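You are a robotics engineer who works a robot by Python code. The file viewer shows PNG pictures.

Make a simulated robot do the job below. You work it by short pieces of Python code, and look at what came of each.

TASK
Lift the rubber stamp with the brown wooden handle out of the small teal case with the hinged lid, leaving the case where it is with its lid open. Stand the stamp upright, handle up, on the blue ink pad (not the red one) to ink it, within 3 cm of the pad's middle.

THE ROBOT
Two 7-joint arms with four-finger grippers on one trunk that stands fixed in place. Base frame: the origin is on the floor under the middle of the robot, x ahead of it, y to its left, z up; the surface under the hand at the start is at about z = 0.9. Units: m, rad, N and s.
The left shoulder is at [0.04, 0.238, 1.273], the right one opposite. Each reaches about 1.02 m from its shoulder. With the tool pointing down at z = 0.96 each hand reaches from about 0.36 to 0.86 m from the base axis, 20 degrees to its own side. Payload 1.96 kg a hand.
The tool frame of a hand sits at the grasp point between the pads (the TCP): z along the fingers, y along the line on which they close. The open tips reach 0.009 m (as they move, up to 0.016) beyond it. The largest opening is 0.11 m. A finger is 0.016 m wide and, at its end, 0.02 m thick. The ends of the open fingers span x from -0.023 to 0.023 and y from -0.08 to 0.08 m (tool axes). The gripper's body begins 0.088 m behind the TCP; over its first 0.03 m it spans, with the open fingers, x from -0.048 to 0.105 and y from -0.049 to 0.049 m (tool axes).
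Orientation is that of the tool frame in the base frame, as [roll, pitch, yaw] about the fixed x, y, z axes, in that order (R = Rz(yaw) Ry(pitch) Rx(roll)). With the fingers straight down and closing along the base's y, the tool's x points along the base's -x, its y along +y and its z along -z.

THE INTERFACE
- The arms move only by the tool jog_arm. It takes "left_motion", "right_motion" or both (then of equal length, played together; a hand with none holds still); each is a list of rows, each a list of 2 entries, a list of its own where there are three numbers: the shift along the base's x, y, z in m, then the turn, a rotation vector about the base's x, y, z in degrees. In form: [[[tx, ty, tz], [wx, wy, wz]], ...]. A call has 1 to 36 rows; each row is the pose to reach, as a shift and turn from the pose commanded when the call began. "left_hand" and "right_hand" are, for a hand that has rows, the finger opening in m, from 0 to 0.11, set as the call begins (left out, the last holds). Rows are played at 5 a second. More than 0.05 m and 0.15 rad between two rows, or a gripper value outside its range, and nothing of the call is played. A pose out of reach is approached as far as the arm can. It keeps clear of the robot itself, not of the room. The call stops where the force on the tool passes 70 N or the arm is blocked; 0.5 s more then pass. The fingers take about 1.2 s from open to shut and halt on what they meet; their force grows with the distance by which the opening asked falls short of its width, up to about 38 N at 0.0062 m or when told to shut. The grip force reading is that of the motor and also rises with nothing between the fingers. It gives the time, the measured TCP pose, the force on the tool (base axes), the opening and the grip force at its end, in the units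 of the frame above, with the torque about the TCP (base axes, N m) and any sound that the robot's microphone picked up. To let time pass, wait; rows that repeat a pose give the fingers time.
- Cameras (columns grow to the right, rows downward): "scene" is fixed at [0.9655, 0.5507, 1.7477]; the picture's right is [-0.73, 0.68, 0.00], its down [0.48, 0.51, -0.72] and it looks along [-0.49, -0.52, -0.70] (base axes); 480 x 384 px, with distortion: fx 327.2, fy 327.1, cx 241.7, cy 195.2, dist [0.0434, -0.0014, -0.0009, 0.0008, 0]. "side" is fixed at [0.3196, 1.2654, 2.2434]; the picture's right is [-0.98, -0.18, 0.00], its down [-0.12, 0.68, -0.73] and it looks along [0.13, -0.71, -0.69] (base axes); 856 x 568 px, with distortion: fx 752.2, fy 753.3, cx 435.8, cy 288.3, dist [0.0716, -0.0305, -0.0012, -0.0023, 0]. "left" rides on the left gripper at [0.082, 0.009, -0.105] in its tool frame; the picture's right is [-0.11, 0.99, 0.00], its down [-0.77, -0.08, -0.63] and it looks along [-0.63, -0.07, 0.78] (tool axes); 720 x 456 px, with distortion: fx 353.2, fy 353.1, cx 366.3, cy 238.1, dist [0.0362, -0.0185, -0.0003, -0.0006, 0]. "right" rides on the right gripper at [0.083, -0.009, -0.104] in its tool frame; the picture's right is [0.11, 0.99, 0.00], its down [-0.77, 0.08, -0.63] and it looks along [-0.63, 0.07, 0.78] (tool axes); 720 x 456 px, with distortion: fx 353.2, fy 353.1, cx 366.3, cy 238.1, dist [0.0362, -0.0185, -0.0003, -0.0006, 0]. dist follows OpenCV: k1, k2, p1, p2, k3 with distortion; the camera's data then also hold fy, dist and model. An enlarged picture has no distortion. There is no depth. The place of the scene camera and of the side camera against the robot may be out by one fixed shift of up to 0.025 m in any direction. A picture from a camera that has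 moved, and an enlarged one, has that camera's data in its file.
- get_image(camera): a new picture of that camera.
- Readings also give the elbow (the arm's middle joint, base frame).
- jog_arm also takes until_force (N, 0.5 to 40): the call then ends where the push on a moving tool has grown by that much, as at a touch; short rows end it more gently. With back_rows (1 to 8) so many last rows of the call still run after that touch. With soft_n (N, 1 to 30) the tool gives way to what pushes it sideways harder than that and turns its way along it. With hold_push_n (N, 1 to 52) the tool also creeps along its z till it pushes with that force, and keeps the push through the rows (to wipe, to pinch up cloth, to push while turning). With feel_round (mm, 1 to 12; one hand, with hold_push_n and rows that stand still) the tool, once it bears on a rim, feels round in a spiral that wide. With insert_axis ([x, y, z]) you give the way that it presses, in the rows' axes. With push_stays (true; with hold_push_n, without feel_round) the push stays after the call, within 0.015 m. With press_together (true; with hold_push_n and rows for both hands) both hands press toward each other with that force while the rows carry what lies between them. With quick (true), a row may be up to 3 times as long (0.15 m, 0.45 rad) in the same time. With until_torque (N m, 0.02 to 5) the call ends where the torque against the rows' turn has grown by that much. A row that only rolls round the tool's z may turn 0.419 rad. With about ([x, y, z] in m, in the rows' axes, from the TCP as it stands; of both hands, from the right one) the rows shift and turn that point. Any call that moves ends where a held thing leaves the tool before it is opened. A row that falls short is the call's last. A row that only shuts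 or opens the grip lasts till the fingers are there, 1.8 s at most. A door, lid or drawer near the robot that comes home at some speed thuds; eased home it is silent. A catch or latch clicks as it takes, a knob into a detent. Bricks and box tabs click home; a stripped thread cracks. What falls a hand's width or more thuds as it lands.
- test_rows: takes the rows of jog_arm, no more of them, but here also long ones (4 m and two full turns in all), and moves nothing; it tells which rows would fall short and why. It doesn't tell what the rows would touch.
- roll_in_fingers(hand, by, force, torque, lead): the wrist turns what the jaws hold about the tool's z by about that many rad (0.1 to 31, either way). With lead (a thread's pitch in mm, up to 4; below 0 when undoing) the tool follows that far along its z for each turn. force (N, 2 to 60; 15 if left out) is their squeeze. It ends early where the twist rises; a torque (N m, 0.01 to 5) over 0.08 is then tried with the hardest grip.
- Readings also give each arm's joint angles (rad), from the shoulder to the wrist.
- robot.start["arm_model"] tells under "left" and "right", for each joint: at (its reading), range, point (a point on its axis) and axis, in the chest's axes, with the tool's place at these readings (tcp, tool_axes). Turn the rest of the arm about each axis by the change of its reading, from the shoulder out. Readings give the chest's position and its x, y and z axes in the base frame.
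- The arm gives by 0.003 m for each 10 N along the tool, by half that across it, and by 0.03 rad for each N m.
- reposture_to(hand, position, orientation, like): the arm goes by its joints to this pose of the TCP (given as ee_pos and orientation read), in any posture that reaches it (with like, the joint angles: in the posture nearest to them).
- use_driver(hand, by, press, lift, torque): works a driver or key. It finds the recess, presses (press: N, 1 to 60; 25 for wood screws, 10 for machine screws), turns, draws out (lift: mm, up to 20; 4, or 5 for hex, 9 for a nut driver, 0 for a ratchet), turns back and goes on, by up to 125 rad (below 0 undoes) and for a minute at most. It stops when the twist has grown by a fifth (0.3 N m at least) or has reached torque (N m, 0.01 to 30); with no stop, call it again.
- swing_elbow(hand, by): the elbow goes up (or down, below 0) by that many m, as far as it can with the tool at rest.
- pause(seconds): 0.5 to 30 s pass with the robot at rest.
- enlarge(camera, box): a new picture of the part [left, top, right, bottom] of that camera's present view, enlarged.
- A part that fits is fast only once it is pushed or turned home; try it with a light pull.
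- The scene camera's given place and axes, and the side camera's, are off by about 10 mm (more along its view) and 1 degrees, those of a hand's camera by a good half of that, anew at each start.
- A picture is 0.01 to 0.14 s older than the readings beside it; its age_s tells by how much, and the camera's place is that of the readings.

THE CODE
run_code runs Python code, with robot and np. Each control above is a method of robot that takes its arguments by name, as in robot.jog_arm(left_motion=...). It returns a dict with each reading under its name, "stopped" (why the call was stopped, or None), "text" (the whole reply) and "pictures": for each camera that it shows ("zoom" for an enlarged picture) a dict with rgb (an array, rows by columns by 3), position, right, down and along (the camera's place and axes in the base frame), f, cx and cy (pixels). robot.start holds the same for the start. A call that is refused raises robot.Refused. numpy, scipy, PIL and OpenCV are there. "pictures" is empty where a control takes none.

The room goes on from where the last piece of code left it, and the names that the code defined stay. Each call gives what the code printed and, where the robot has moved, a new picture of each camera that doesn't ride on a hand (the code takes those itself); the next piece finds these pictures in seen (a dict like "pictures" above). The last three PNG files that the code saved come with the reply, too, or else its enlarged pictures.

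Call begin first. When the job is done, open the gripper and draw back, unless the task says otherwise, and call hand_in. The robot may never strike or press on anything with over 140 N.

Request:
begin()

```text
The code runs in /workdir/runs/start0.
t: 0.0
left_ee_pos: [0.3736, 0.5488, 1.1044]
left_orientation: [3.141, 0.0, 3.141]
left_wrist_force: [-0.3, 0.9, -0.7]
left_torque: [0.0, -0.01, -0.02]
left_grip_width: 0.1099
left_gripper_force: 0.1
left_joint angles: [1.475, -0.079, 1.306, 2.087, 0.665, 2.332, 0.278]
left_elbow: [0.4789, 0.2327, 1.2372]
right_ee_pos: [0.3882, -0.443, 1.2002]
right_orientation: [-3.141, 0.001, 2.765]
right_wrist_force: [-0.6, 0.2, -0.3]
right_torque: [0.02, 0.0, 0.01]
right_grip_width: 0.1101
right_gripper_force: 0.0
right_joint angles: [1.553, -0.284, 1.068, 2.173, 0.201, 2.625, 0.489]
right_elbow: [0.4702, -0.1414, 1.2819]
chest position: [0.0003, -0.0007, 1.2738]
chest axes: [[1.0, 0.0, 0.0], [0.0, 1.0, 0.0], [0.0, 0.0, 1.0]]
at 0 s; pictures: scene, side
```

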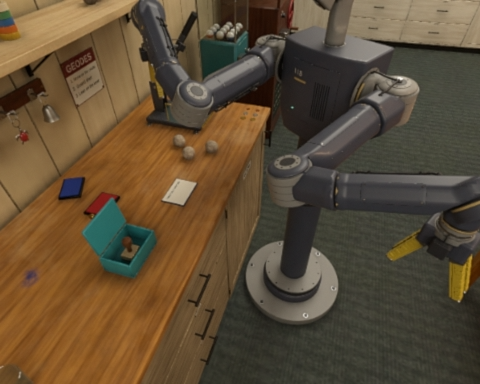

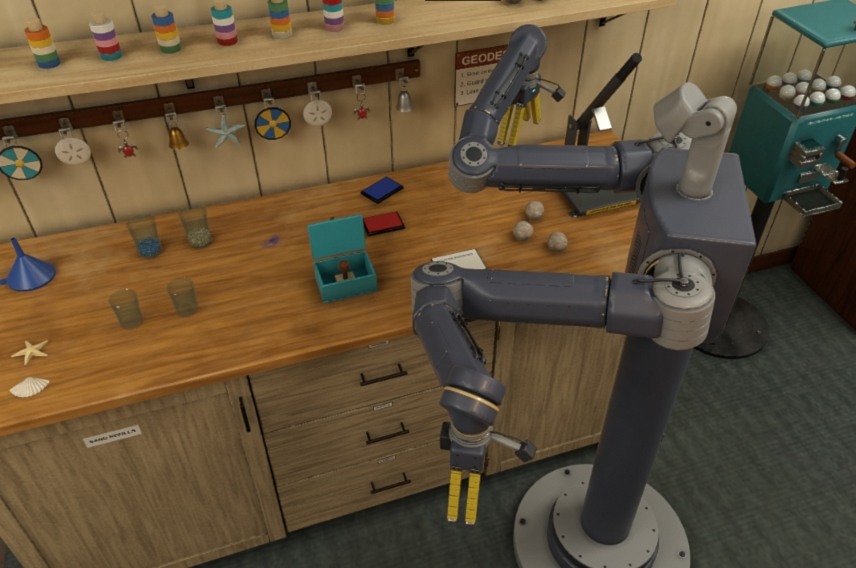

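```python
from PIL import Image
print(robot.start.keys())
for k,v in robot.start['pictures'].items():
    print(k,{a:b for a,b in v.items() if a!='rgb'})
r=robot.enlarge(camera='scene',box=[40,160,200,288])
Image.fromarray(r['pictures']['zoom']['rgb']).save('a.png')
print({a:b for a,b in r['pictures']['zoom'].items() if a!='rgb'})
z1=r['pictures']['zoom']
r=robot.enlarge(camera='side',box=[270,165,480,310])
Image.fromarray(r['pictures']['zoom']['rgb']).save('b.png')
z2=r['pictures']['zoom']
print({a:b for a,b in r['pictures']['zoom'].items() if a!='rgb'})
print(robot.start['arm_model'])
```

```text
dict_keys(['stopped', 'text', 't', 'left_ee_pos', 'left_orientation', 'left_wrist_force', 'left_torque', 'left_grip_width', 'left_gripper_force', 'left_joint angles', 'left_elbow', 'right_ee_pos', 'right_orientation', 'right_wrist_force', 'right_torque', 'right_grip_width', 'right_gripper_force', 'right_joint angles', 'right_elbow', 'chest position', 'chest axes', 'pictures', 'arm_model'])
scene {'position': array([0.9655, 0.5507, 1.7477]), 'right': array([-0.7306,  0.6828,  0.    ]), 'down': array([ 0.4756,  0.5089, -0.7175]), 'along': array([-0.4899, -0.5242, -0.6965]), 'f': 327.2, 'cx': 241.7, 'cy': 195.2, 'fy': 327.1, 'dist': array([ 0.0434, -0.0014, -0.0009,  0.0008,  0.    ]), 'model': 'radial', 'age_s': 0.036}
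right {'position': array([ 0.3092, -0.4212,  1.3049]), 'right': array([ 0.2676,  0.9635, -0.0014]), 'down': array([ 0.747 , -0.2067,  0.6318]), 'along': array([ 0.6085, -0.1702, -0.7751]), 'f': 353.2, 'cx': 366.3, 'cy': 238.1, 'fy': 353.1, 'dist': array([ 0.0362, -0.0185, -0.0003, -0.0006,  0.    ]), 'model': 'radial', 'age_s': 0.05}
left {'position': array([0.2921, 0.5592, 1.2097]), 'right': array([ 1.067e-01,  9.943e-01, -4.000e-04]), 'down': array([ 0.7724, -0.0827,  0.6297]), 'along': array([ 0.6261, -0.0675, -0.7768]), 'f': 353.2, 'cx': 366.3, 'cy': 238.1, 'fy': 353.1, 'dist': array([ 0.0362, -0.0185, -0.0003, -0.0006,  0.    ]), 'model': 'radial', 'age_s': 0.052}
side {'position': array([0.3196, 1.2654, 2.2434]), 'right': array([-0.9839, -0.1786,  0.    ]), 'down': array([-0.1229,  0.6771, -0.7256]), 'along': array([ 0.1296, -0.7139, -0.6881]), 'f': 752.2, 'cx': 435.8, 'cy': 288.3, 'fy': 753.3, 'dist': array([ 0.0716, -0.0305, -0.0012, -0.0023,  0.    ]), 'model': 'radial', 'age_s': 0.025}
{'position': array([0.9655, 0.5507, 1.7477]), 'right': array([-0.7306,  0.6828,  0.    ]), 'down': array([ 0.4756,  0.5089, -0.7175]), 'along': array([-0.4899, -0.5242, -0.6965]), 'f': 983.8, 'cx': 601.3, 'cy': 105.7, 'age_s': 0.036}
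{'position': array([0.3196, 1.2654, 2.2434]), 'right': array([-0.9839, -0.1786,  0.    ]), 'down': array([-0.1229,  0.6771, -0.7256]), 'along': array([ 0.1296, -0.7139, -0.6881]), 'f': 2959.0, 'cx': 665.5, 'cy': 483.2, 'age_s': 0.025}
{'left': {'at': [1.47515, -0.07854, 1.3062, 2.08759, 0.66532, 2.33089, 0.27803], 'range': [[-1.15192, 2.96706], [-0.40143, 2.56563], [-2.56563, 2.56563], [0.03491, 2.51327], [-2.86234, 2.86234], [-2.86234, 2.86234], [-3.00197, 3.00197]], 'point': [[0.04, 0.1611, 0.0], [0.04, 0.2383, 0.0], [0.1717, 0.2279, -0.0126], [0.4825, 0.2354, -0.0338], [0.4683, 0.3451, -0.003], [0.3742, 0.5495, 0.0594], [0.3742, 0.5496, 0.0044]], 'axis': [[0.0, -1.0, 0.0], [0.0956, 0.0, 0.9954], [-0.9924, 0.0785, 0.0953], [0.0718, -0.2607, 0.9627], [0.4031, -0.8753, -0.2671], [-0.2371, -0.8331, 0.4997], [0.0003, -0.0006, 1.0]], 'slides': [False, False, False, False, False, False, False], 'tcp': [0.3741, 0.5497, -0.1685], 'tool_axes': [[-1.0, -0.0005, 0.0003], [-0.0005, 1.0, 0.0006], [-0.0003, 0.0006, -1.0]]}, 'right': {'at': [1.55369, -0.28449, 1.06832, 2.17381, 0.20124, 2.6255, 0.48852], 'range': [[-1.15192, 2.96706], [-0.40143, 2.56563], [-2.56563, 2.56563], [0.03491, 2.51327], [-2.86234, 2.86234], [-2.86234, 2.86234], [-3.00197, 3.00197]], 'point': [[0.04, -0.1611, 0.0], [0.04, -0.2383, 0.0], [0.1674, -0.201, -0.0022], [0.4731, -0.1419, 0.0085], [0.4672, -0.2437, 0.0613], [0.389, -0.4427, 0.1553], [0.389, -0.4427, 0.1003]], 'axis': [[0.0, -1.0, 0.0], [-0.0171, 0.0, -0.9999], [0.9597, 0.2807, -0.0164], [0.1201, -0.4622, -0.8786], [-0.3348, -0.852, 0.4025], [0.0962, -0.8609, -0.4996], [0.0001, -0.0006, -1.0]], 'slides': [False, False, False, False, False, False, False], 'tcp': [0.389, -0.4428, -0.0726], 'tool_axes': [[-0.9297, 0.3683, -0.0003], [0.3683, 0.9297, -0.0005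], [0.0001, -0.0006, -1.0]]}}
at 0 s; pictures: a.png, b.png
```

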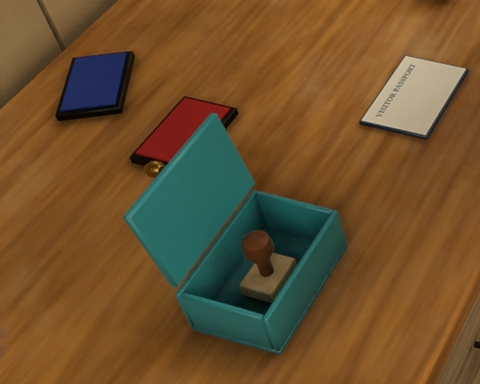

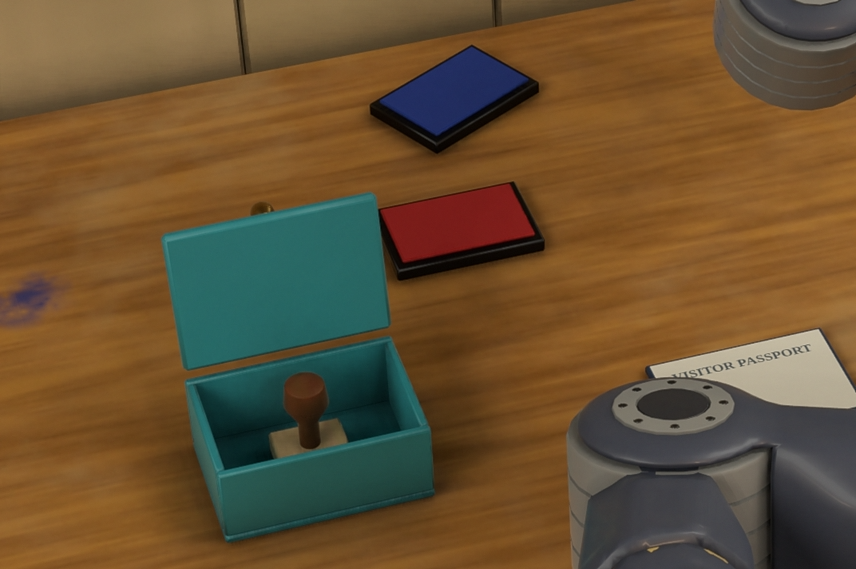

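```python
import cv2
from scipy.spatial.transform import Rotation as Rot
np.set_printoptions(precision=4,suppress=True)
def ray(c,u,v):
    fx=c['f'];fy=c.get('fy',fx)
    if 'dist' in c:
        K=np.array([[fx,0,c['cx']],[0,fy,c['cy']],[0,0,1]])
        x,y=cv2.undistortPoints(np.array([[[u,v]]],float),K,np.array(c['dist'],float))[0,0]
    else:
        x,y=(u-c['cx'])/fx,(v-c['cy'])/fy
    d=np.array(c['along'])+x*np.array(c['right'])+y*np.array(c['down'])
    return np.array(c['position']),d/np.linalg.norm(d)
def onz(c,u,v,z):
    o,d=ray(c,u,v);return o+d*(z-o[2])/d[2]
def tri(*obs):
    A=np.zeros((3,3));b=np.zeros(3);rs=[]
    for c,u,v in obs:
        o,d=ray(c,u,v);P=np.eye(3)-np.outer(d,d);A+=P;b+=P@o;rs.append((o,P))
    p=np.linalg.solve(A,b)
    return p,[round(float(np.linalg.norm(P@(p-o))),4) for o,P in rs]
def proj(c,p):
    q=np.array(p)-c['position'];x=q@c['right'];y=q@c['down'];z=q@c['along']
    x/=z;y/=z
    if 'dist' in c:
        k1,k2,p1,p2,k3=c['dist'];r2=x*x+y*y;g=1+k1*r2+k2*r2*r2
        x,y=x*g+2*p1*x*y+p2*(r2+2*x*x),y*g+p1*(r2+2*y*y)+2*p2*x*y
    return np.array([c['cx']+c['f']*x,c['cy']+c.get('fy',c['f'])*y])
for n,a,b in [('knob',(257,241),(305,385)),('blue',(95,83),(455,91)),('rim NL',(265,317),(219,476)),('rim NR',(336,211),(429,428)),('rim FL',(178,294),(187,381)),('rim FR',(255,192),(391,338)),('lid L',(125,216),(164,237)),('lid R',(214,113),(374,194)),('bot NL',(279,353),(227,541)),('bot NR',(348,246),(434,494))]:
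    print(n,*tri((z1,*a),(z2,*b)))
Image.fromarray(robot.start['pictures']['left']['rgb']).save('a.png')
Image.fromarray(robot.start['pictures']['right']['rgb']).save('b.png')
```

```text
knob [ 0.8045 -0.113   0.9738] [0.0085, 0.0085]
blue [ 0.8113 -0.5419  0.9006] [0.0078, 0.0078]
rim NL [ 0.8412 -0.0406  0.9556] [0.0104, 0.0104]
rim NR [ 0.7215 -0.1081  0.9549] [0.0092, 0.0092]
rim FL [ 0.8883 -0.1217  0.9567] [0.0088, 0.0088]
rim FR [ 0.7687 -0.1915  0.953 ] [0.0082, 0.0082]
lid L [ 0.8953 -0.1342  1.068 ] [0.0092, 0.0092]
lid R [ 0.7757 -0.2011  1.0675] [0.0087, 0.0087]
bot NL [ 0.8423 -0.0408  0.8957] [0.0095, 0.0095]
bot NR [ 0.7206 -0.1062  0.8972] [0.0091, 0.0091]
at 0 s; pictures: a.png, b.png
```

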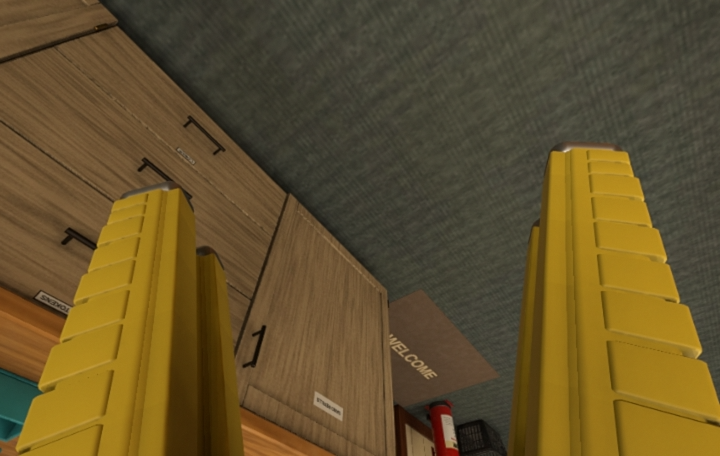

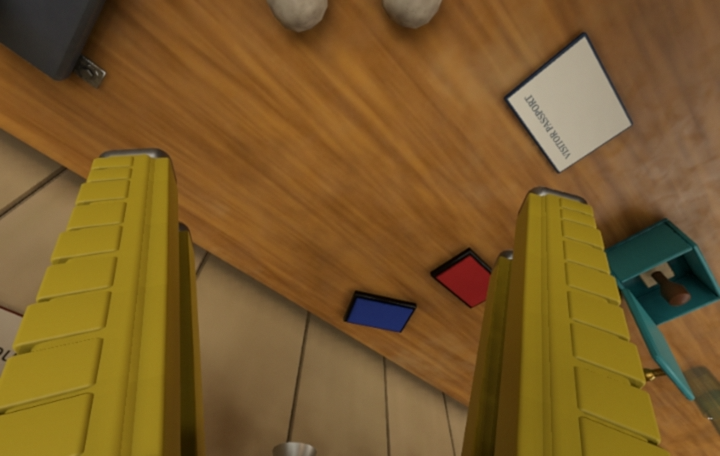

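```python
R0=np.diag([-1.,1,-1])
def Rt(phi,th):
    return Rot.from_euler('z',phi,degrees=True).as_matrix()@Rot.from_euler('y',-th,degrees=True).as_matrix()@R0
st=robot.start
cur={'p':np.array(st['right_ee_pos']),'R':Rot.from_euler('xyz',st['right_orientation']).as_matrix()}
def row(p,R):
    return [list(map(float,np.array(p)-cur['p'])),list(map(float,Rot.from_matrix(R@cur['R'].T).as_rotvec(degrees=True)))]
for p,phi,th in [((0.805,-0.113,0.96),-61,0),((0.805,-0.113,0.96),-61,20),((0.805,-0.113,0.96),-61,30),((0.805,-0.113,1.08),-61,20),((0.805,-0.113,1.08),-61,30),((0.811,-0.542,0.97),-21,0),((0.811,-0.542,0.97),-21,15),((0.811,-0.542,0.97),-21,25),((0.811,-0.542,1.03),-21,25),((0.811,-0.542,1.03),-21,30)]:
    r=robot.test_rows(right_motion=[row(p,Rt(phi,th))])
    print(p,phi,th,r['text'])
rc=st['pictures']['right']
print(onz(rc,381,313,0.912),tri((rc,381,313),(z1,95,83)),tri((rc,381,313),(z2,455,91)))
print(tri((rc,680,297),(z1,257,241)),tri((rc,680,297),(z2,305,385)))
print('wall',onz(rc,200,248,0.9),onz(rc,460,402,0.9))
r=robot.get_image(camera='side');Image.fromarray(r['pictures']['side']['rgb']).resize((1712,1136)).save('a.png')
r=robot.get_image(camera='scene');Image.fromarray(r['pictures']['scene']['rgb']).resize((1440,1152)).save('b.png')
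```

```text
(0.805, -0.113, 0.96) -61 0 right hand would fall short: row 1 (row 1: joint 2, 6 at its end (1 is at the shoulder); short by 0.49 m and 0.576 rad; another posture of the arm reaches the last pose)
(0.805, -0.113, 0.96) -61 20 right hand would fall short: row 1 (row 1: joint 2, 6 at its end (1 is at the shoulder); short by 0.493 m and 0.646 rad; another posture of the arm reaches the last pose)
(0.805, -0.113, 0.96) -61 30 right hand would fall short: row 1 (row 1: joint 2, 6 at its end (1 is at the shoulder); short by 0.495 m and 0.733 rad; another posture of the arm reaches the last pose)
(0.805, -0.113, 1.08) -61 20 right hand would fall short: row 1 (row 1: joint 2, 6 at its end (1 is at the shoulder); short by 0.459 m and 0.646 rad; another posture of the arm reaches the last pose)
(0.805, -0.113, 1.08) -61 30 right hand would fall short: row 1 (row 1: joint 2, 6 at its end (1 is at the shoulder); short by 0.462 m and 0.716 rad; another posture of the arm reaches the last pose)
(0.811, -0.542, 0.97) -21 0 right hand would fall short: row 1 (row 1: the arm is stretched; short by 0.049 m and 0.0 rad; no clear posture reaches the last pose from here; it does with the tool turned by [-0.192, -0.489, 0.0] rad about the base axes)
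(0.811, -0.542, 0.97) -21 15 every row is in reach
(0.811, -0.542, 0.97) -21 25 every row is in reach
(0.811, -0.542, 1.03) -21 25 every row is in reach
(0.811, -0.542, 1.03) -21 30 every row is in reach
[ 0.7857 -0.5277  0.912 ] (array([ 0.8076, -0.5372,  0.9036]), [0.0093, 0.0093]) (array([ 0.8098, -0.5338,  0.8947]), [0.0021, 0.0021])
(array([ 0.7951, -0.1115,  0.976 ]), [0.011, 0.011]) (array([ 0.801 , -0.1005,  0.9687]), [0.0057, 0.0057])
wall [ 0.579  -0.7562  0.9   ] [ 1.1641 -0.431   0.9   ]
at 0 s; pictures: scene, side, a.png, b.png
```

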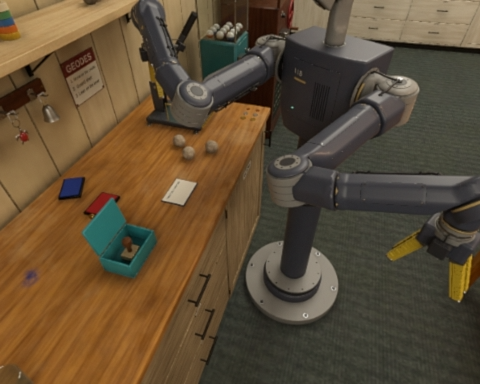

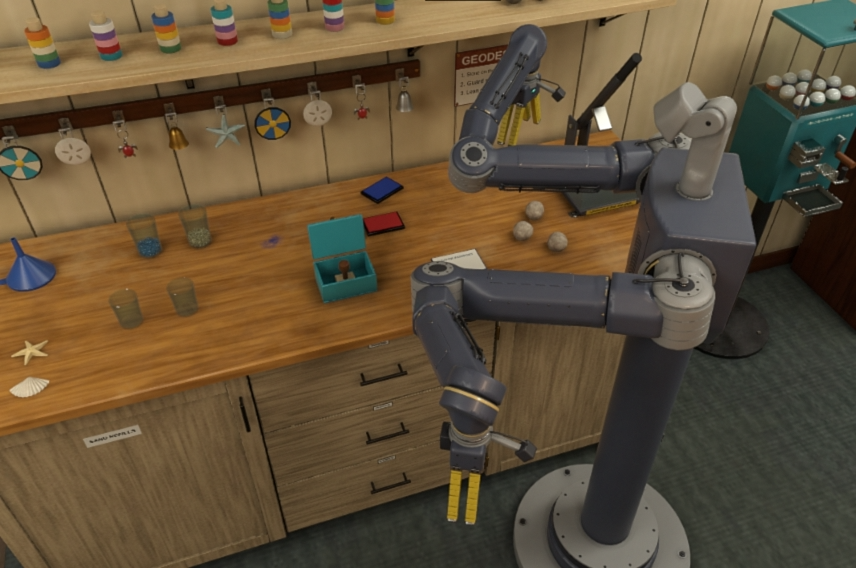

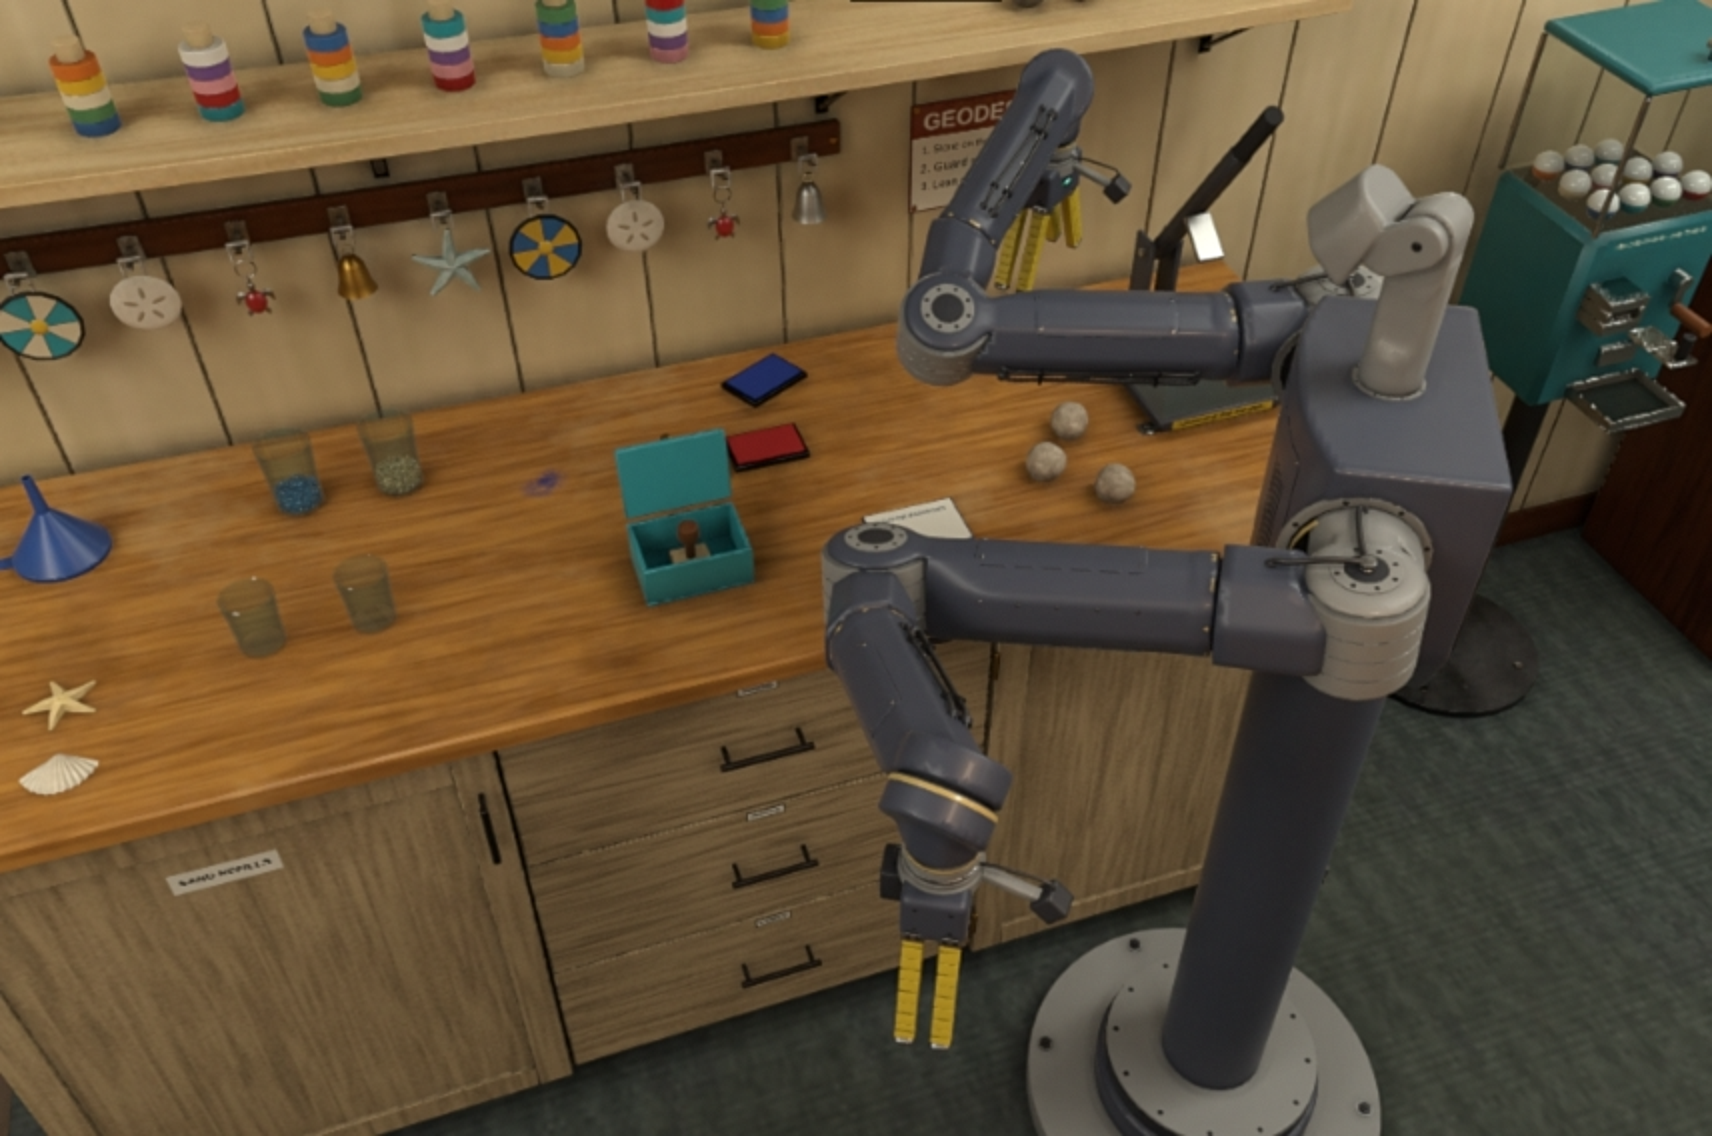

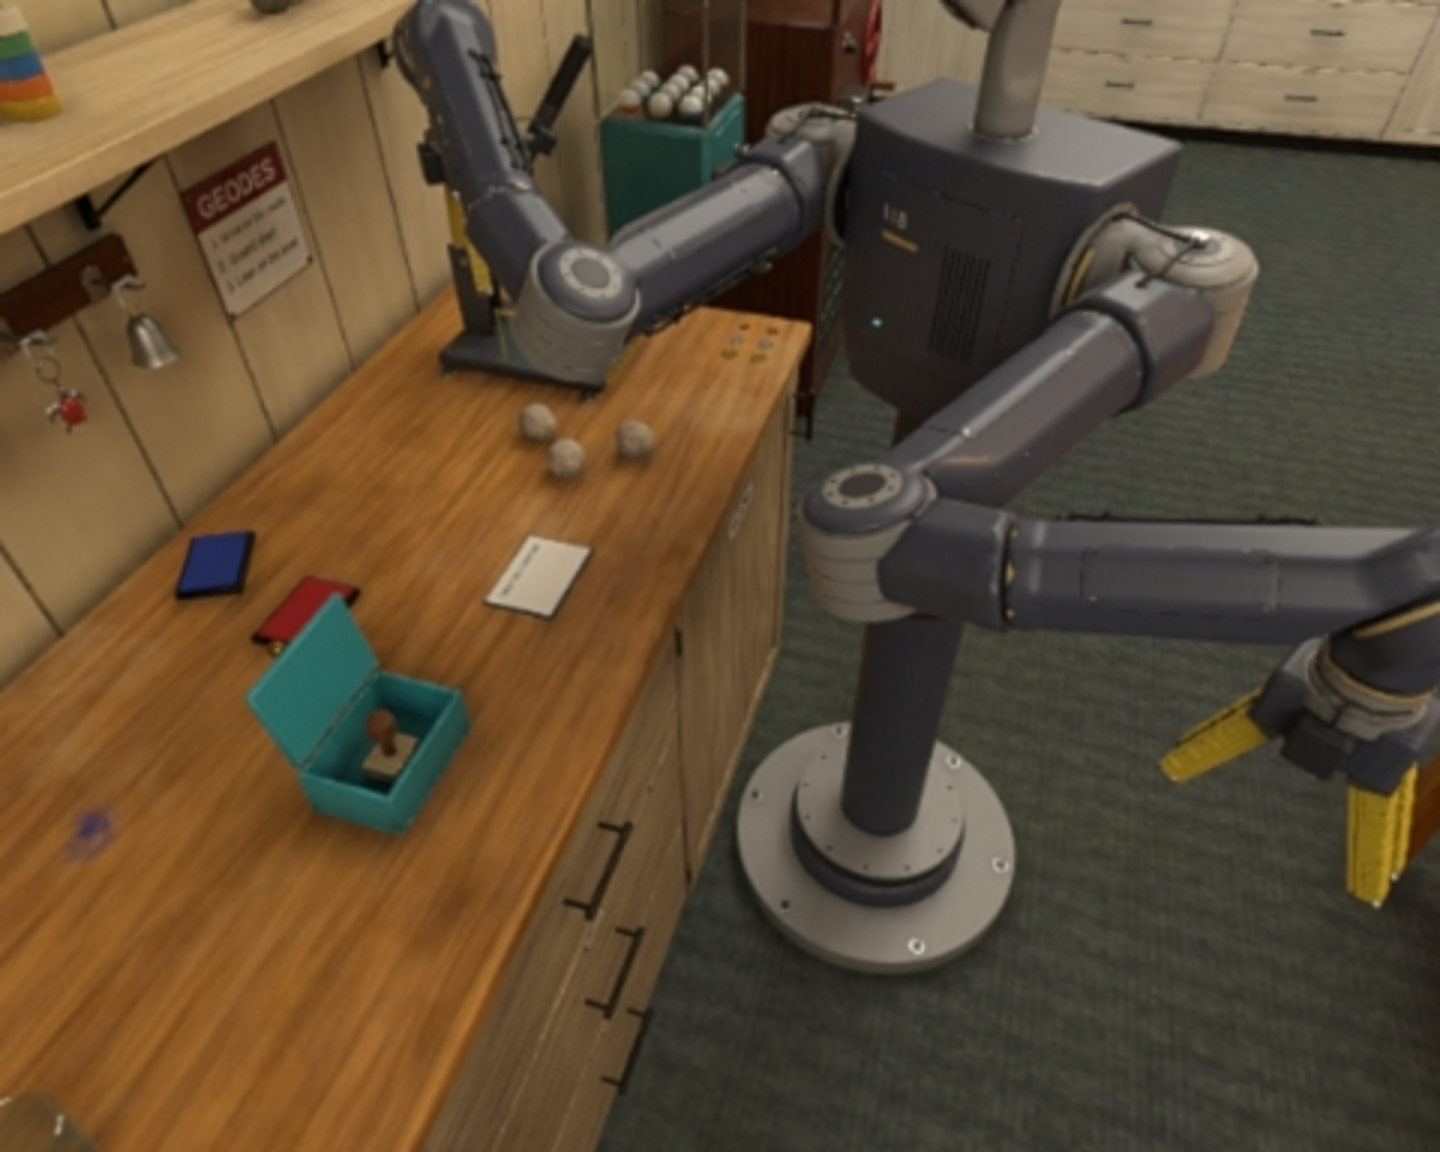

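```python
sc=st['pictures']['scene'];sd=st['pictures']['side']
print('bottle',tri((sc,25/3,108/3),(sd,770/2,40/2)))
print('bell',tri((sc,152/3,345/3),(sd,808/2,205/2)))
print('lever',tri((sc,580/3,42/3),(sd,1272/2,115/2)))
zs=tri((sc,25/3,108/3),(sd,770/2,40/2))[0][2]
n=np.array([0.486,-0.874,0])
for uv in [(300,150),(800,80),(1100,35)]:
    p=onz(sd,uv[0]/2,uv[1]/2,zs);print(p,p@n)
print('wall',np.array([0.579,-0.7562,0])@n,'pad',np.array([0.81,-0.535,0])@n,'case',np.array([0.80,-0.105,0])@n)
def T(*poses):
    print(robot.test_rows(right_motion=[row(p,Rt(phi,th)) for p,phi,th in poses])['text'])
T(((0.65,-0.42,1.12),-21,20))
T(((0.65,-0.42,1.12),-21,20),((0.78,-0.3,1.12),-40,20),((0.78,-0.1,1.12),-61,20),((0.8,-0.11,.96),-61,20))
T(((0.65,-0.42,1.12),-21,20),((0.78,-0.3,1.12),-21,20),((0.78,-0.1,1.12),-21,20),((0.8,-0.11,.96),-21,20))
T(((0.65,-0.42,1.12),-21,20),((0.78,-0.3,1.12),-21,20),((0.78,-0.1,1.12),-21,20),((0.8,-0.11,.96),-61,20))
for phi in (-21,-40,-61):
  for th in (15,20,25,30):
    print(phi,th,end=' ');T(((0.65,-0.42,1.12),-21,20),((0.811,-0.54,1.02),phi,th),((0.811,-0.54,.96),phi,th))
```

```text
bottle (array([ 0.779 , -0.5372,  1.4244]), [0.0091, 0.0091])
bell (array([ 0.7552, -0.6233,  1.1479]), [0.0076, 0.0076])
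lever (array([ 0.1431, -0.5963,  1.3509]), [0.0088, 0.0088])
[ 1.2143 -0.1424  1.4244] 0.7146293505319988
[ 0.7117 -0.4175  1.4244] 0.7107588005745397
[ 0.3674 -0.6043  1.4244] 0.7066871231181013
wall 0.9423128 pad 0.8612500000000001 case 0.48057000000000005
every row is in reach
right hand would fall short: row 4 (row 4: joint 6, 7 at its end (1 is at the shoulder); short by 0.158 m and 0.0 rad; another posture of the arm reaches the last pose)
every row is in reach
right hand would fall short: row 4 (row 4: joint 7 at its end (1 is at the shoulder); short by 0.074 m and 0.314 rad; another posture of the arm reaches the last pose)
-21 15 every row is in reach
-21 20 every row is in reach
-21 25 every row is in reach
-21 30 every row is in reach
-40 15 every row is in reach
-40 20 every row is in reach
-40 25 every row is in reach
-40 30 every row is in reach
-61 15 right hand would fall short: row 2, 3 (row 2: joint 7 at its end (1 is at the shoulder); short by 0.012 m and 0.035 rad; another posture of the arm reaches the last pose)
-61 20 right hand would fall short: row 2, 3 (row 2: joint 7 at its end (1 is at the shoulder); short by 0.01 m and 0.035 rad; another posture of the arm reaches the last pose)
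-61 25 right hand would fall short: row 2, 3 (row 2: joint 7 at its end (1 is at the shoulder); short by 0.01 m and 0.035 rad; another posture of the arm reaches the last pose)
-61 30 right hand would fall short: row 2, 3 (row 2: joint 7 at its end (1 is at the shoulder); short by 0.011 m and 0.035 rad; another posture of the arm reaches the last pose)
at 0 s; pictures: scene, side
```

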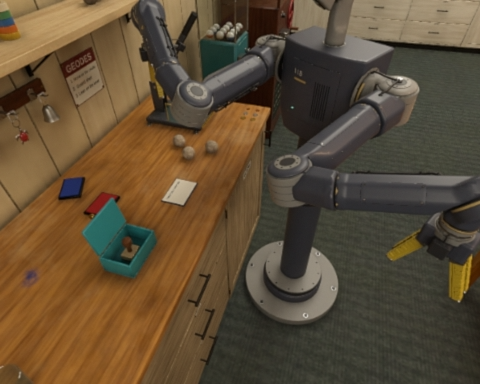

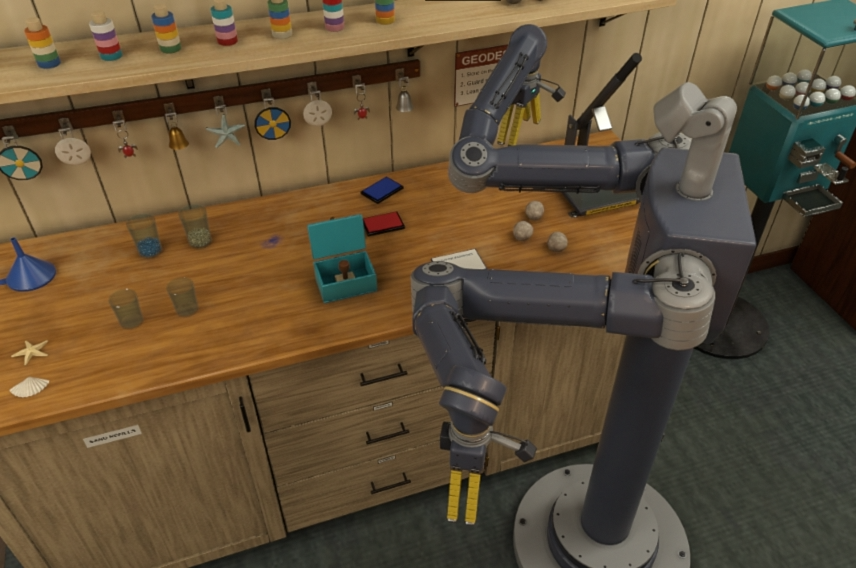

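```python
from scipy.optimize import least_squares
am=st['arm_model']['right'];ch=np.array(st['chest position'])
at=np.array(am['at']);rng=np.array(am['range']);P=np.array(am['point']);AX=np.array(am['axis']);AX/=np.linalg.norm(AX,axis=1)[:,None]
def fk(q):
    R=np.eye(3);t=np.zeros(3);pts=[]
    for i in range(7):
        pts.append(R@P[i]+t+ch)
        Ri=Rot.from_rotvec(AX[i]*(q[i]-at[i])).as_matrix()
        t=R@(P[i]-Ri@P[i])+t;R=R@Ri
    return R@np.array(am['tcp'])+t+ch,R@np.array(am['tool_axes']).T,np.array(pts)
def ik(p,R,q0,w=0.002):
    def f(q):
        a,b,_=fk(q)
        return np.r_[(a-p)*3,Rot.from_matrix(b@R.T).as_rotvec(),w*(q-q0)]
    s=least_squares(f,np.clip(q0,rng[:,0]+.02,rng[:,1]-.02),bounds=(rng[:,0]+.01,rng[:,1]-.01))
    return s.x,np.linalg.norm(s.fun[:6])
rs=np.random.RandomState(0)
for name,p,phi,th in [('case',(0.802,-0.108,0.96),-61,20),('pad',(0.81,-0.535,0.97),-30,20)]:
    sols=[]
    for k in range(60):
        q,e=ik(np.array(p),Rt(phi,th),rs.uniform(rng[:,0],rng[:,1]))
        if e<2e-3: sols.append(q)
    sols.sort(key=lambda q:q[2])
    print(name)
    for q in sols: print(np.round(q,2),np.round(fk(q)[2][3],2),round(np.min(np.minimum(q-rng[:,0],rng[:,1]-q)),2))
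```

```text
case
[ 1.71 -0.09 -2.56  0.74 -1.41  1.33 -1.76] [ 0.48 -0.18  1.31] 0.01
[ 1.71 -0.09 -2.56  0.74 -1.41  1.33 -1.76] [ 0.48 -0.18  1.31] 0.01
[ 1.71 -0.09 -2.56  0.74 -1.41  1.33 -1.76] [ 0.48 -0.18  1.31] 0.01
[ 1.71 -0.09 -2.56  0.74 -1.41  1.33 -1.76] [ 0.48 -0.18  1.31] 0.01
[ 1.71 -0.09 -2.56  0.74  2.48 -1.33  2.13] [ 0.48 -0.18  1.31] 0.01
[ 1.69 -0.06 -2.44  0.74 -1.55  1.39 -1.75] [ 0.48 -0.19  1.3 ] 0.12
[ 1.61  0.   -2.14  0.74 -1.91  1.54 -1.78] [ 0.48 -0.21  1.27] 0.41
[ 1.56  0.03 -1.96  0.74 -2.13  1.65 -1.82] [ 0.48 -0.22  1.26] 0.43
[ 1.38  0.05 -1.39  0.74  1.61 -1.95  2.38] [ 0.48 -0.23  1.19] 0.45
[ 1.36  0.05 -1.35  0.74 -2.85  1.97 -2.06] [ 0.48 -0.23  1.19] 0.01
[ 1.36  0.05 -1.35  0.74 -2.85  1.97 -2.06] [ 0.48 -0.23  1.19] 0.01
[ 1.36  0.05 -1.35  0.74 -2.85  1.97 -2.06] [ 0.48 -0.23  1.19] 0.01
[ 1.36  0.05 -1.35  0.74 -2.85  1.97 -2.06] [ 0.48 -0.23  1.19] 0.01
[ 1.36  0.05 -1.35  0.74 -2.85  1.97 -2.06] [ 0.48 -0.23  1.19] 0.01
[ 1.35  0.05 -1.33  0.74  1.56 -1.98  2.38] [ 0.48 -0.23  1.19] 0.45
[ 1.26  0.01 -1.03  0.74  1.34 -2.11  2.36] [ 0.47 -0.22  1.16] 0.41
[ 1.22 -0.02 -0.88  0.74  2.85  2.16 -2.32] [ 0.46 -0.21  1.14] 0.01
[ 1.22 -0.02 -0.88  0.74  2.85  2.16 -2.32] [ 0.46 -0.21  1.14] 0.01
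[ 1.12 -0.16 -0.37  0.74  2.26  2.23 -2.58] [ 0.45 -0.16  1.11] 0.24
[ 1.11 -0.2  -0.25  0.74  0.58 -2.22  2.1 ] [ 0.44 -0.14  1.11] 0.2
[ 1.1  -0.27 -0.03  0.74  0.31 -2.17  1.97] [ 0.43 -0.12  1.11] 0.13
[ 1.1  -0.33  0.14  0.74  0.12 -2.12  1.88] [ 0.43 -0.1   1.11] 0.07
[ 1.12 -0.39  0.34  0.74  1.65  2.03 -2.73] [ 0.43 -0.08  1.12] 0.01
[ 1.12 -0.39  0.34  0.74  1.65  2.03 -2.73] [ 0.43 -0.08  1.12] 0.01
[ 1.12 -0.39  0.34  0.74  1.65  2.03 -2.73] [ 0.43 -0.08  1.12] 0.01
[ 1.12 -0.39  0.34  0.74  1.65  2.03 -2.73] [ 0.43 -0.08  1.12] 0.01
[ 1.12 -0.39  0.34  0.74 -0.13 -2.03  1.77] [ 0.43 -0.08  1.12] 0.01
[ 1.12 -0.39  0.34  0.74 -0.13 -2.03  1.77] [ 0.43 -0.08  1.12] 0.01
[ 1.12 -0.39  0.34  0.74 -0.13 -2.03  1.77] [ 0.43 -0.08  1.12] 0.01
[ 1.12 -0.39  0.34  0.74 -0.13 -2.03  1.77] [ 0.43 -0.08  1.12] 0.01
[ 1.12 -0.39  0.34  0.74 -0.13 -2.03  1.77] [ 0.43 -0.08  1.12] 0.01
[ 1.12 -0.39  0.34  0.74 -0.13 -2.03  1.77] [ 0.43 -0.08  1.12] 0.01
[ 1.12 -0.39  0.34  0.74 -0.13 -2.03  1.77] [ 0.43 -0.08  1.12] 0.01
[ 1.12 -0.39  0.34  0.74 -0.13 -2.03  1.77] [ 0.43 -0.08  1.12] 0.01
pad
[ 1.74  0.56 -2.56  0.78  2.42 -0.95  0.85] [ 0.42 -0.46  1.31] 0.01
[ 1.73  0.57 -2.48  0.78 -1.31  0.98 -2.78] [ 0.42 -0.46  1.31] 0.08
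[ 1.6   0.66 -2.02  0.78  2.   -1.18  1.01] [ 0.41 -0.49  1.27] 0.54
[ 1.58  0.67 -1.97  0.78  1.97 -1.2   1.02] [ 0.41 -0.49  1.26] 0.6
[ 1.55  0.68 -1.87  0.78 -1.93  1.25 -2.8 ] [ 0.4  -0.49  1.26] 0.2
[ 1.53  0.68 -1.83  0.78 -1.96  1.27 -2.81] [ 0.4  -0.49  1.25] 0.2
[ 1.48  0.69 -1.68  0.78  1.8  -1.33  1.06] [ 0.4  -0.49  1.24] 0.75
[ 1.35  0.68 -1.3   0.78  1.58 -1.49  1.07] [ 0.4  -0.49  1.2 ] 0.75
[ 1.32  0.67 -1.2   0.78  1.53 -1.53  1.07] [ 0.4  -0.49  1.19] 0.75
[ 1.3   0.67 -1.16  0.78  1.51 -1.55  1.07] [ 0.4  -0.49  1.19] 0.75
[ 1.29  0.66 -1.12  0.78 -2.58  1.56 -2.99] [ 0.4  -0.49  1.19] 0.01
[ 1.19  0.6  -0.77  0.78  1.28 -1.7   1.04] [ 0.4  -0.47  1.15] 0.75
[ 1.18  0.6  -0.75  0.78  1.26 -1.7   1.04] [ 0.4  -0.47  1.15] 0.75
[ 1.16  0.58 -0.68  0.78  1.22 -1.73  1.03] [ 0.4  -0.46  1.15] 0.75
[ 1.12  0.52 -0.46  0.78  1.07 -1.79  0.99] [ 0.41 -0.45  1.13] 0.75
[ 1.08  0.35  0.05  0.78  0.65 -1.88  0.82] [ 0.42 -0.39  1.11] 0.75
[ 1.08  0.35  0.06  0.78  0.64 -1.88  0.81] [ 0.42 -0.39  1.11] 0.75
[ 1.09  0.28  0.24  0.78  0.46 -1.87  0.72] [ 0.43 -0.37  1.11] 0.69
[ 1.1   0.26  0.32  0.78  0.38 -1.86  0.68] [ 0.43 -0.36  1.11] 0.66
[ 1.1   0.25  0.33  0.78  0.37 -1.86  0.68] [ 0.43 -0.36  1.11] 0.66
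[1.11 0.23 0.4  0.78 2.27 1.85 2.61] [ 0.44 -0.35  1.11] 0.39
[1.15 0.16 0.63 0.78 2.07 1.79 2.54] [ 0.45 -0.33  1.12] 0.46
[1.16 0.15 0.64 0.78 2.06 1.79 2.53] [ 0.45 -0.33  1.12] 0.47
[ 1.17  0.14  0.69  0.78 -0.02 -1.77  0.48] [ 0.45 -0.32  1.13] 0.54
[ 1.23  0.08  0.94  0.78 -0.3  -1.67  0.35] [ 0.46 -0.3   1.15] 0.48
[ 1.25  0.07  0.99  0.78 -0.36 -1.65  0.32] [ 0.46 -0.3   1.15] 0.47
[ 1.26  0.06  1.04  0.78 -0.41 -1.63  0.3 ] [ 0.46 -0.29  1.16] 0.46
[1.27 0.06 1.05 0.78 1.75 1.63 2.46] [ 0.47 -0.29  1.16] 0.46
[ 1.34  0.02  1.28  0.78 -0.68 -1.51  0.19] [ 0.47 -0.28  1.18] 0.42
[ 1.35  0.02  1.3   0.78 -0.7  -1.5   0.18] [ 0.47 -0.28  1.19] 0.42
[ 1.4   0.01  1.45  0.78 -0.87 -1.42  0.13] [ 0.48 -0.28  1.2 ] 0.41
[1.52 0.02 1.8  0.78 1.21 1.22 2.5 ] [ 0.48 -0.28  1.25] 0.42
[1.58 0.04 1.97 0.78 1.07 1.13 2.54] [ 0.48 -0.29  1.27] 0.44
[1.71 0.12 2.39 0.78 0.65 0.92 2.71] [ 0.48 -0.32  1.31] 0.18
[ 1.74  0.16  2.54  0.78 -2.22 -0.86  0.11] [ 0.47 -0.33  1.32] 0.03
[ 1.74  0.17  2.56  0.78 -2.25 -0.86  0.12] [ 0.47 -0.33  1.32] 0.01
at 0 s; pictures: none, as the robot has not moved
```

```python
last=st
def upd(r):
    global last
    last=r
    cur['p']=np.array(r['right_ee_pos']);cur['R']=Rot.from_euler('xyz',r['right_orientation']).as_matrix()
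    print('stopped',r['stopped'],'p',cur['p'],'z',cur['R'][:,2],'y',cur['R'][:,1],'F',r['right_wrist_force'],'T',r['right_torque'],'w',r['right_grip_width'],'gf',r['right_gripper_force'],'q',r['right_joint angles'],'elb',r['right_elbow'])
    for l in r['text'].split('\n'):
        if 'sound' in l.lower() or 'heard' in l.lower(): print(l)
    return r
def rows_to(p,R=None,step=0.025,astep=0.08):
    R=cur['R'] if R is None else R
    d=np.array(p)-cur['p'];w=Rot.from_matrix(R@cur['R'].T).as_rotvec()
    n=int(max(1,np.ceil(np.linalg.norm(d)/step),np.ceil(np.linalg.norm(w)/astep)))
    return [[list(map(float,d*k/n)),list(map(float,np.degrees(w)*k/n))] for k in range(1,n+1)]
def go(p,R=None,step=0.025,astep=0.08,hand=None,**kw):
    rows=rows_to(p,R,step,astep)
    t=robot.test_rows(right_motion=rows)['text']
    if 'every row' not in t:
        print('NOT MOVED',t);return None
    if hand is not None: kw['right_hand']=hand
    return upd(robot.jog_arm(right_motion=rows,**kw))
def snap(name='a.png',cam='right'):
    c=robot.get_image(camera=cam)['pictures'][cam];Image.fromarray(c['rgb']).save(name);return c
def zoom(cam,box,name):
    c=robot.enlarge(camera=cam,box=box)['pictures']['zoom'];Image.fromarray(c['rgb']).save(name);return c
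go((0.66,-0.40,1.12),Rt(-21,15))
c1=snap()
```

```text
stopped None p [ 0.6622 -0.4     1.1214] z [ 0.2331 -0.0939 -0.9679] y [ 0.3611  0.9325 -0.0035] F [-0.4, 0.1, -0.3] T [0.01, -0.01, -0.01] w 0.1101 gf 0.1 q [1.232, -0.288, 0.836, 1.635, 1.005, 2.646, 1.393] elb [0.4558, -0.137, 1.1503]
at 3 s; pictures: scene, side, a.png
```

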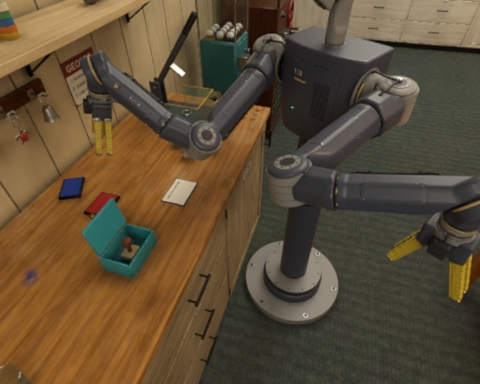

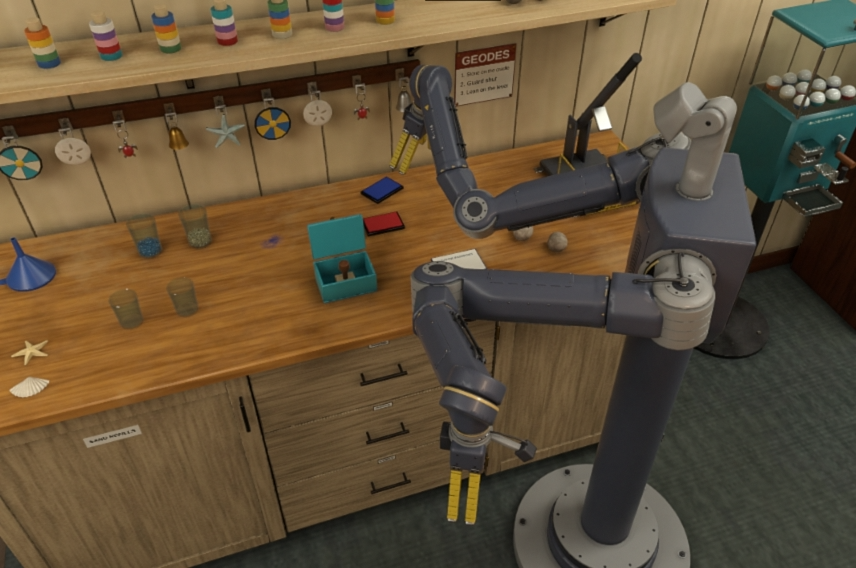

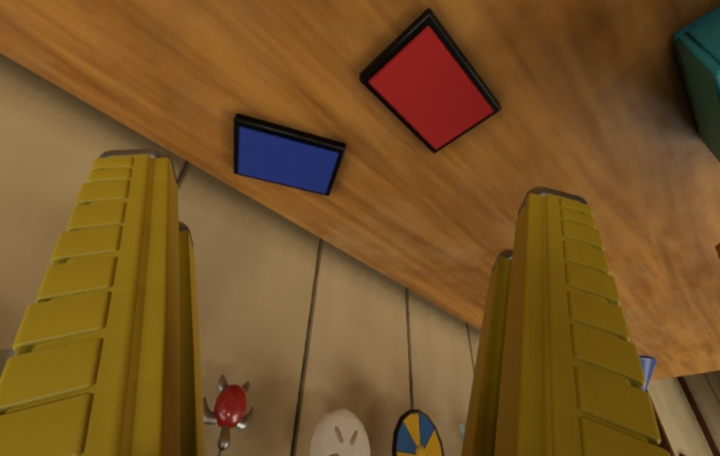

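```python
c1z=zoom('right',[210,90,370,210],'a.png')
go((0.75,-0.50,1.03),Rt(-21,12))
c2=snap('b.png')
print(proj(c2,(0.81,-0.535,0.91)))
```

```text
stopped None p [ 0.7479 -0.5006  1.0302] z [ 0.1945 -0.0749 -0.978 ] y [ 0.3567  0.9342 -0.0006] F [-0.2, 0.3, 0.0] T [0.01, -0.01, -0.01] w 0.1101 gf 0.1 q [1.182, 0.038, 0.763, 1.087, 1.628, 2.285, 1.936] elb [0.4562, -0.2799, 1.1275]
[347.3781 169.5808]
at 5 s; pictures: scene, side, a.png, b.png
```

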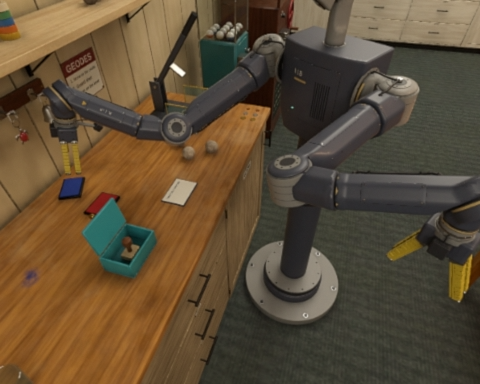

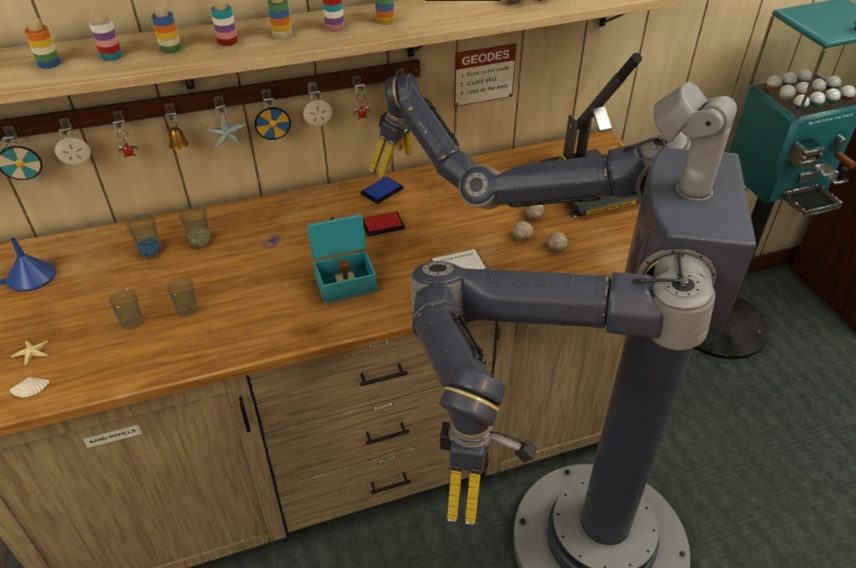

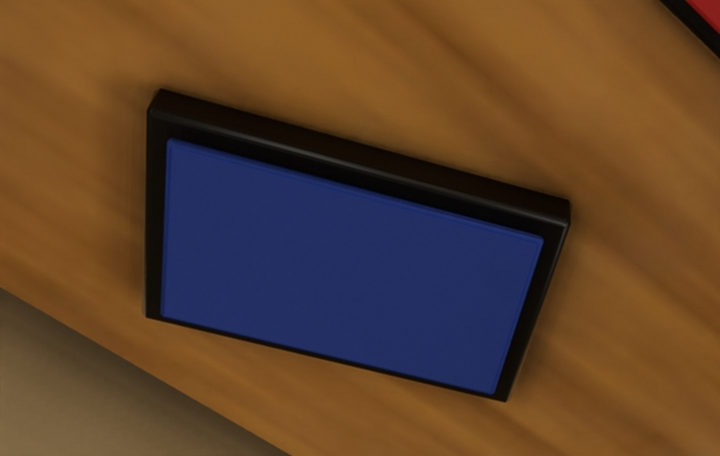

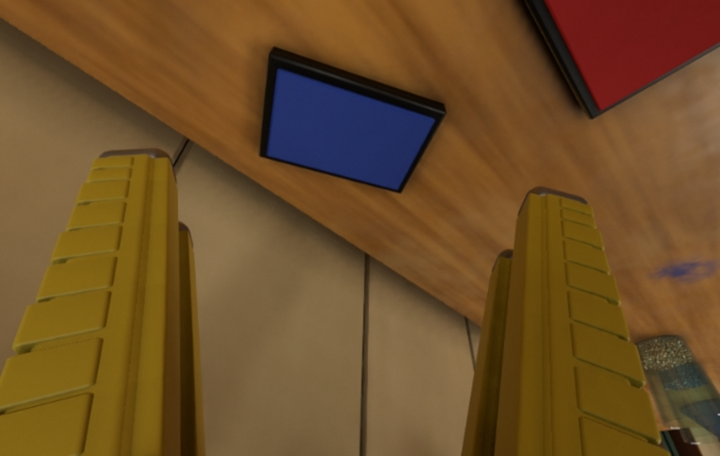

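```python
c2z=zoom('right',[230,35,470,205],'a.png')
go((0.76,-0.42,1.03),Rt(-35,8))
c3=snap('c.png')
def quad(c,thr=25):
    a=c['rgb'].astype(int);m=((a[...,2]-a[...,0]>thr)&(a[...,2]-a[...,1]>thr)).astype(np.uint8)
    cs,_=cv2.findContours(m,cv2.RETR_EXTERNAL,cv2.CHAIN_APPROX_NONE);k=max(cs,key=cv2.contourArea)
    q=cv2.approxPolyDP(k,0.03*cv2.arcLength(k,True),True)[:,0]
    W=np.array([onz(c,*u,0.91) for u in q]);m=W.mean(0)
    o=np.argsort(np.arctan2(*(W-m)[:,1::-1].T))
    return q[o]
Q=[(c,quad(c)) for c in (c1z,c2z,c3)]
for c,q in Q: print(q.tolist())
cs=[]
for i in range(4):
    p,e=tri(*[(c,*q[i]) for c,q in Q]);cs.append(p);print(p,e)
print(np.mean(cs,0))
```

```text
stopped None p [ 0.7624 -0.4192  1.0276] z [ 0.1207 -0.0796 -0.9895] y [0.5761 0.8174 0.0045] F [-0.7, 0.5, -0.3] T [0.02, 0.0, -0.04] w 0.1101 gf 0.4 q [1.194, -0.07, 0.721, 1.059, 1.504, 2.353, 2.246] elb [0.4609, -0.2268, 1.1341]
[[168, 140], [163, 316], [493, 392], [539, 236]]
[[165, 92], [138, 323], [488, 412], [585, 222]]
[[172, 142], [200, 212], [323, 217], [319, 151]]
[ 0.7268 -0.5499  0.9152] [0.0009, 0.0008, 0.0015]
[ 0.7797 -0.5834  0.9156] [0.0012, 0.0009, 0.0016]
[ 0.8302 -0.5014  0.9165] [0.0013, 0.0011, 0.0023]
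[ 0.7776 -0.4686  0.9165] [0.0008, 0.0009, 0.0016]
[ 0.7786 -0.5258  0.9159]
at 6 s; pictures: scene, side, a.png, c.png
```

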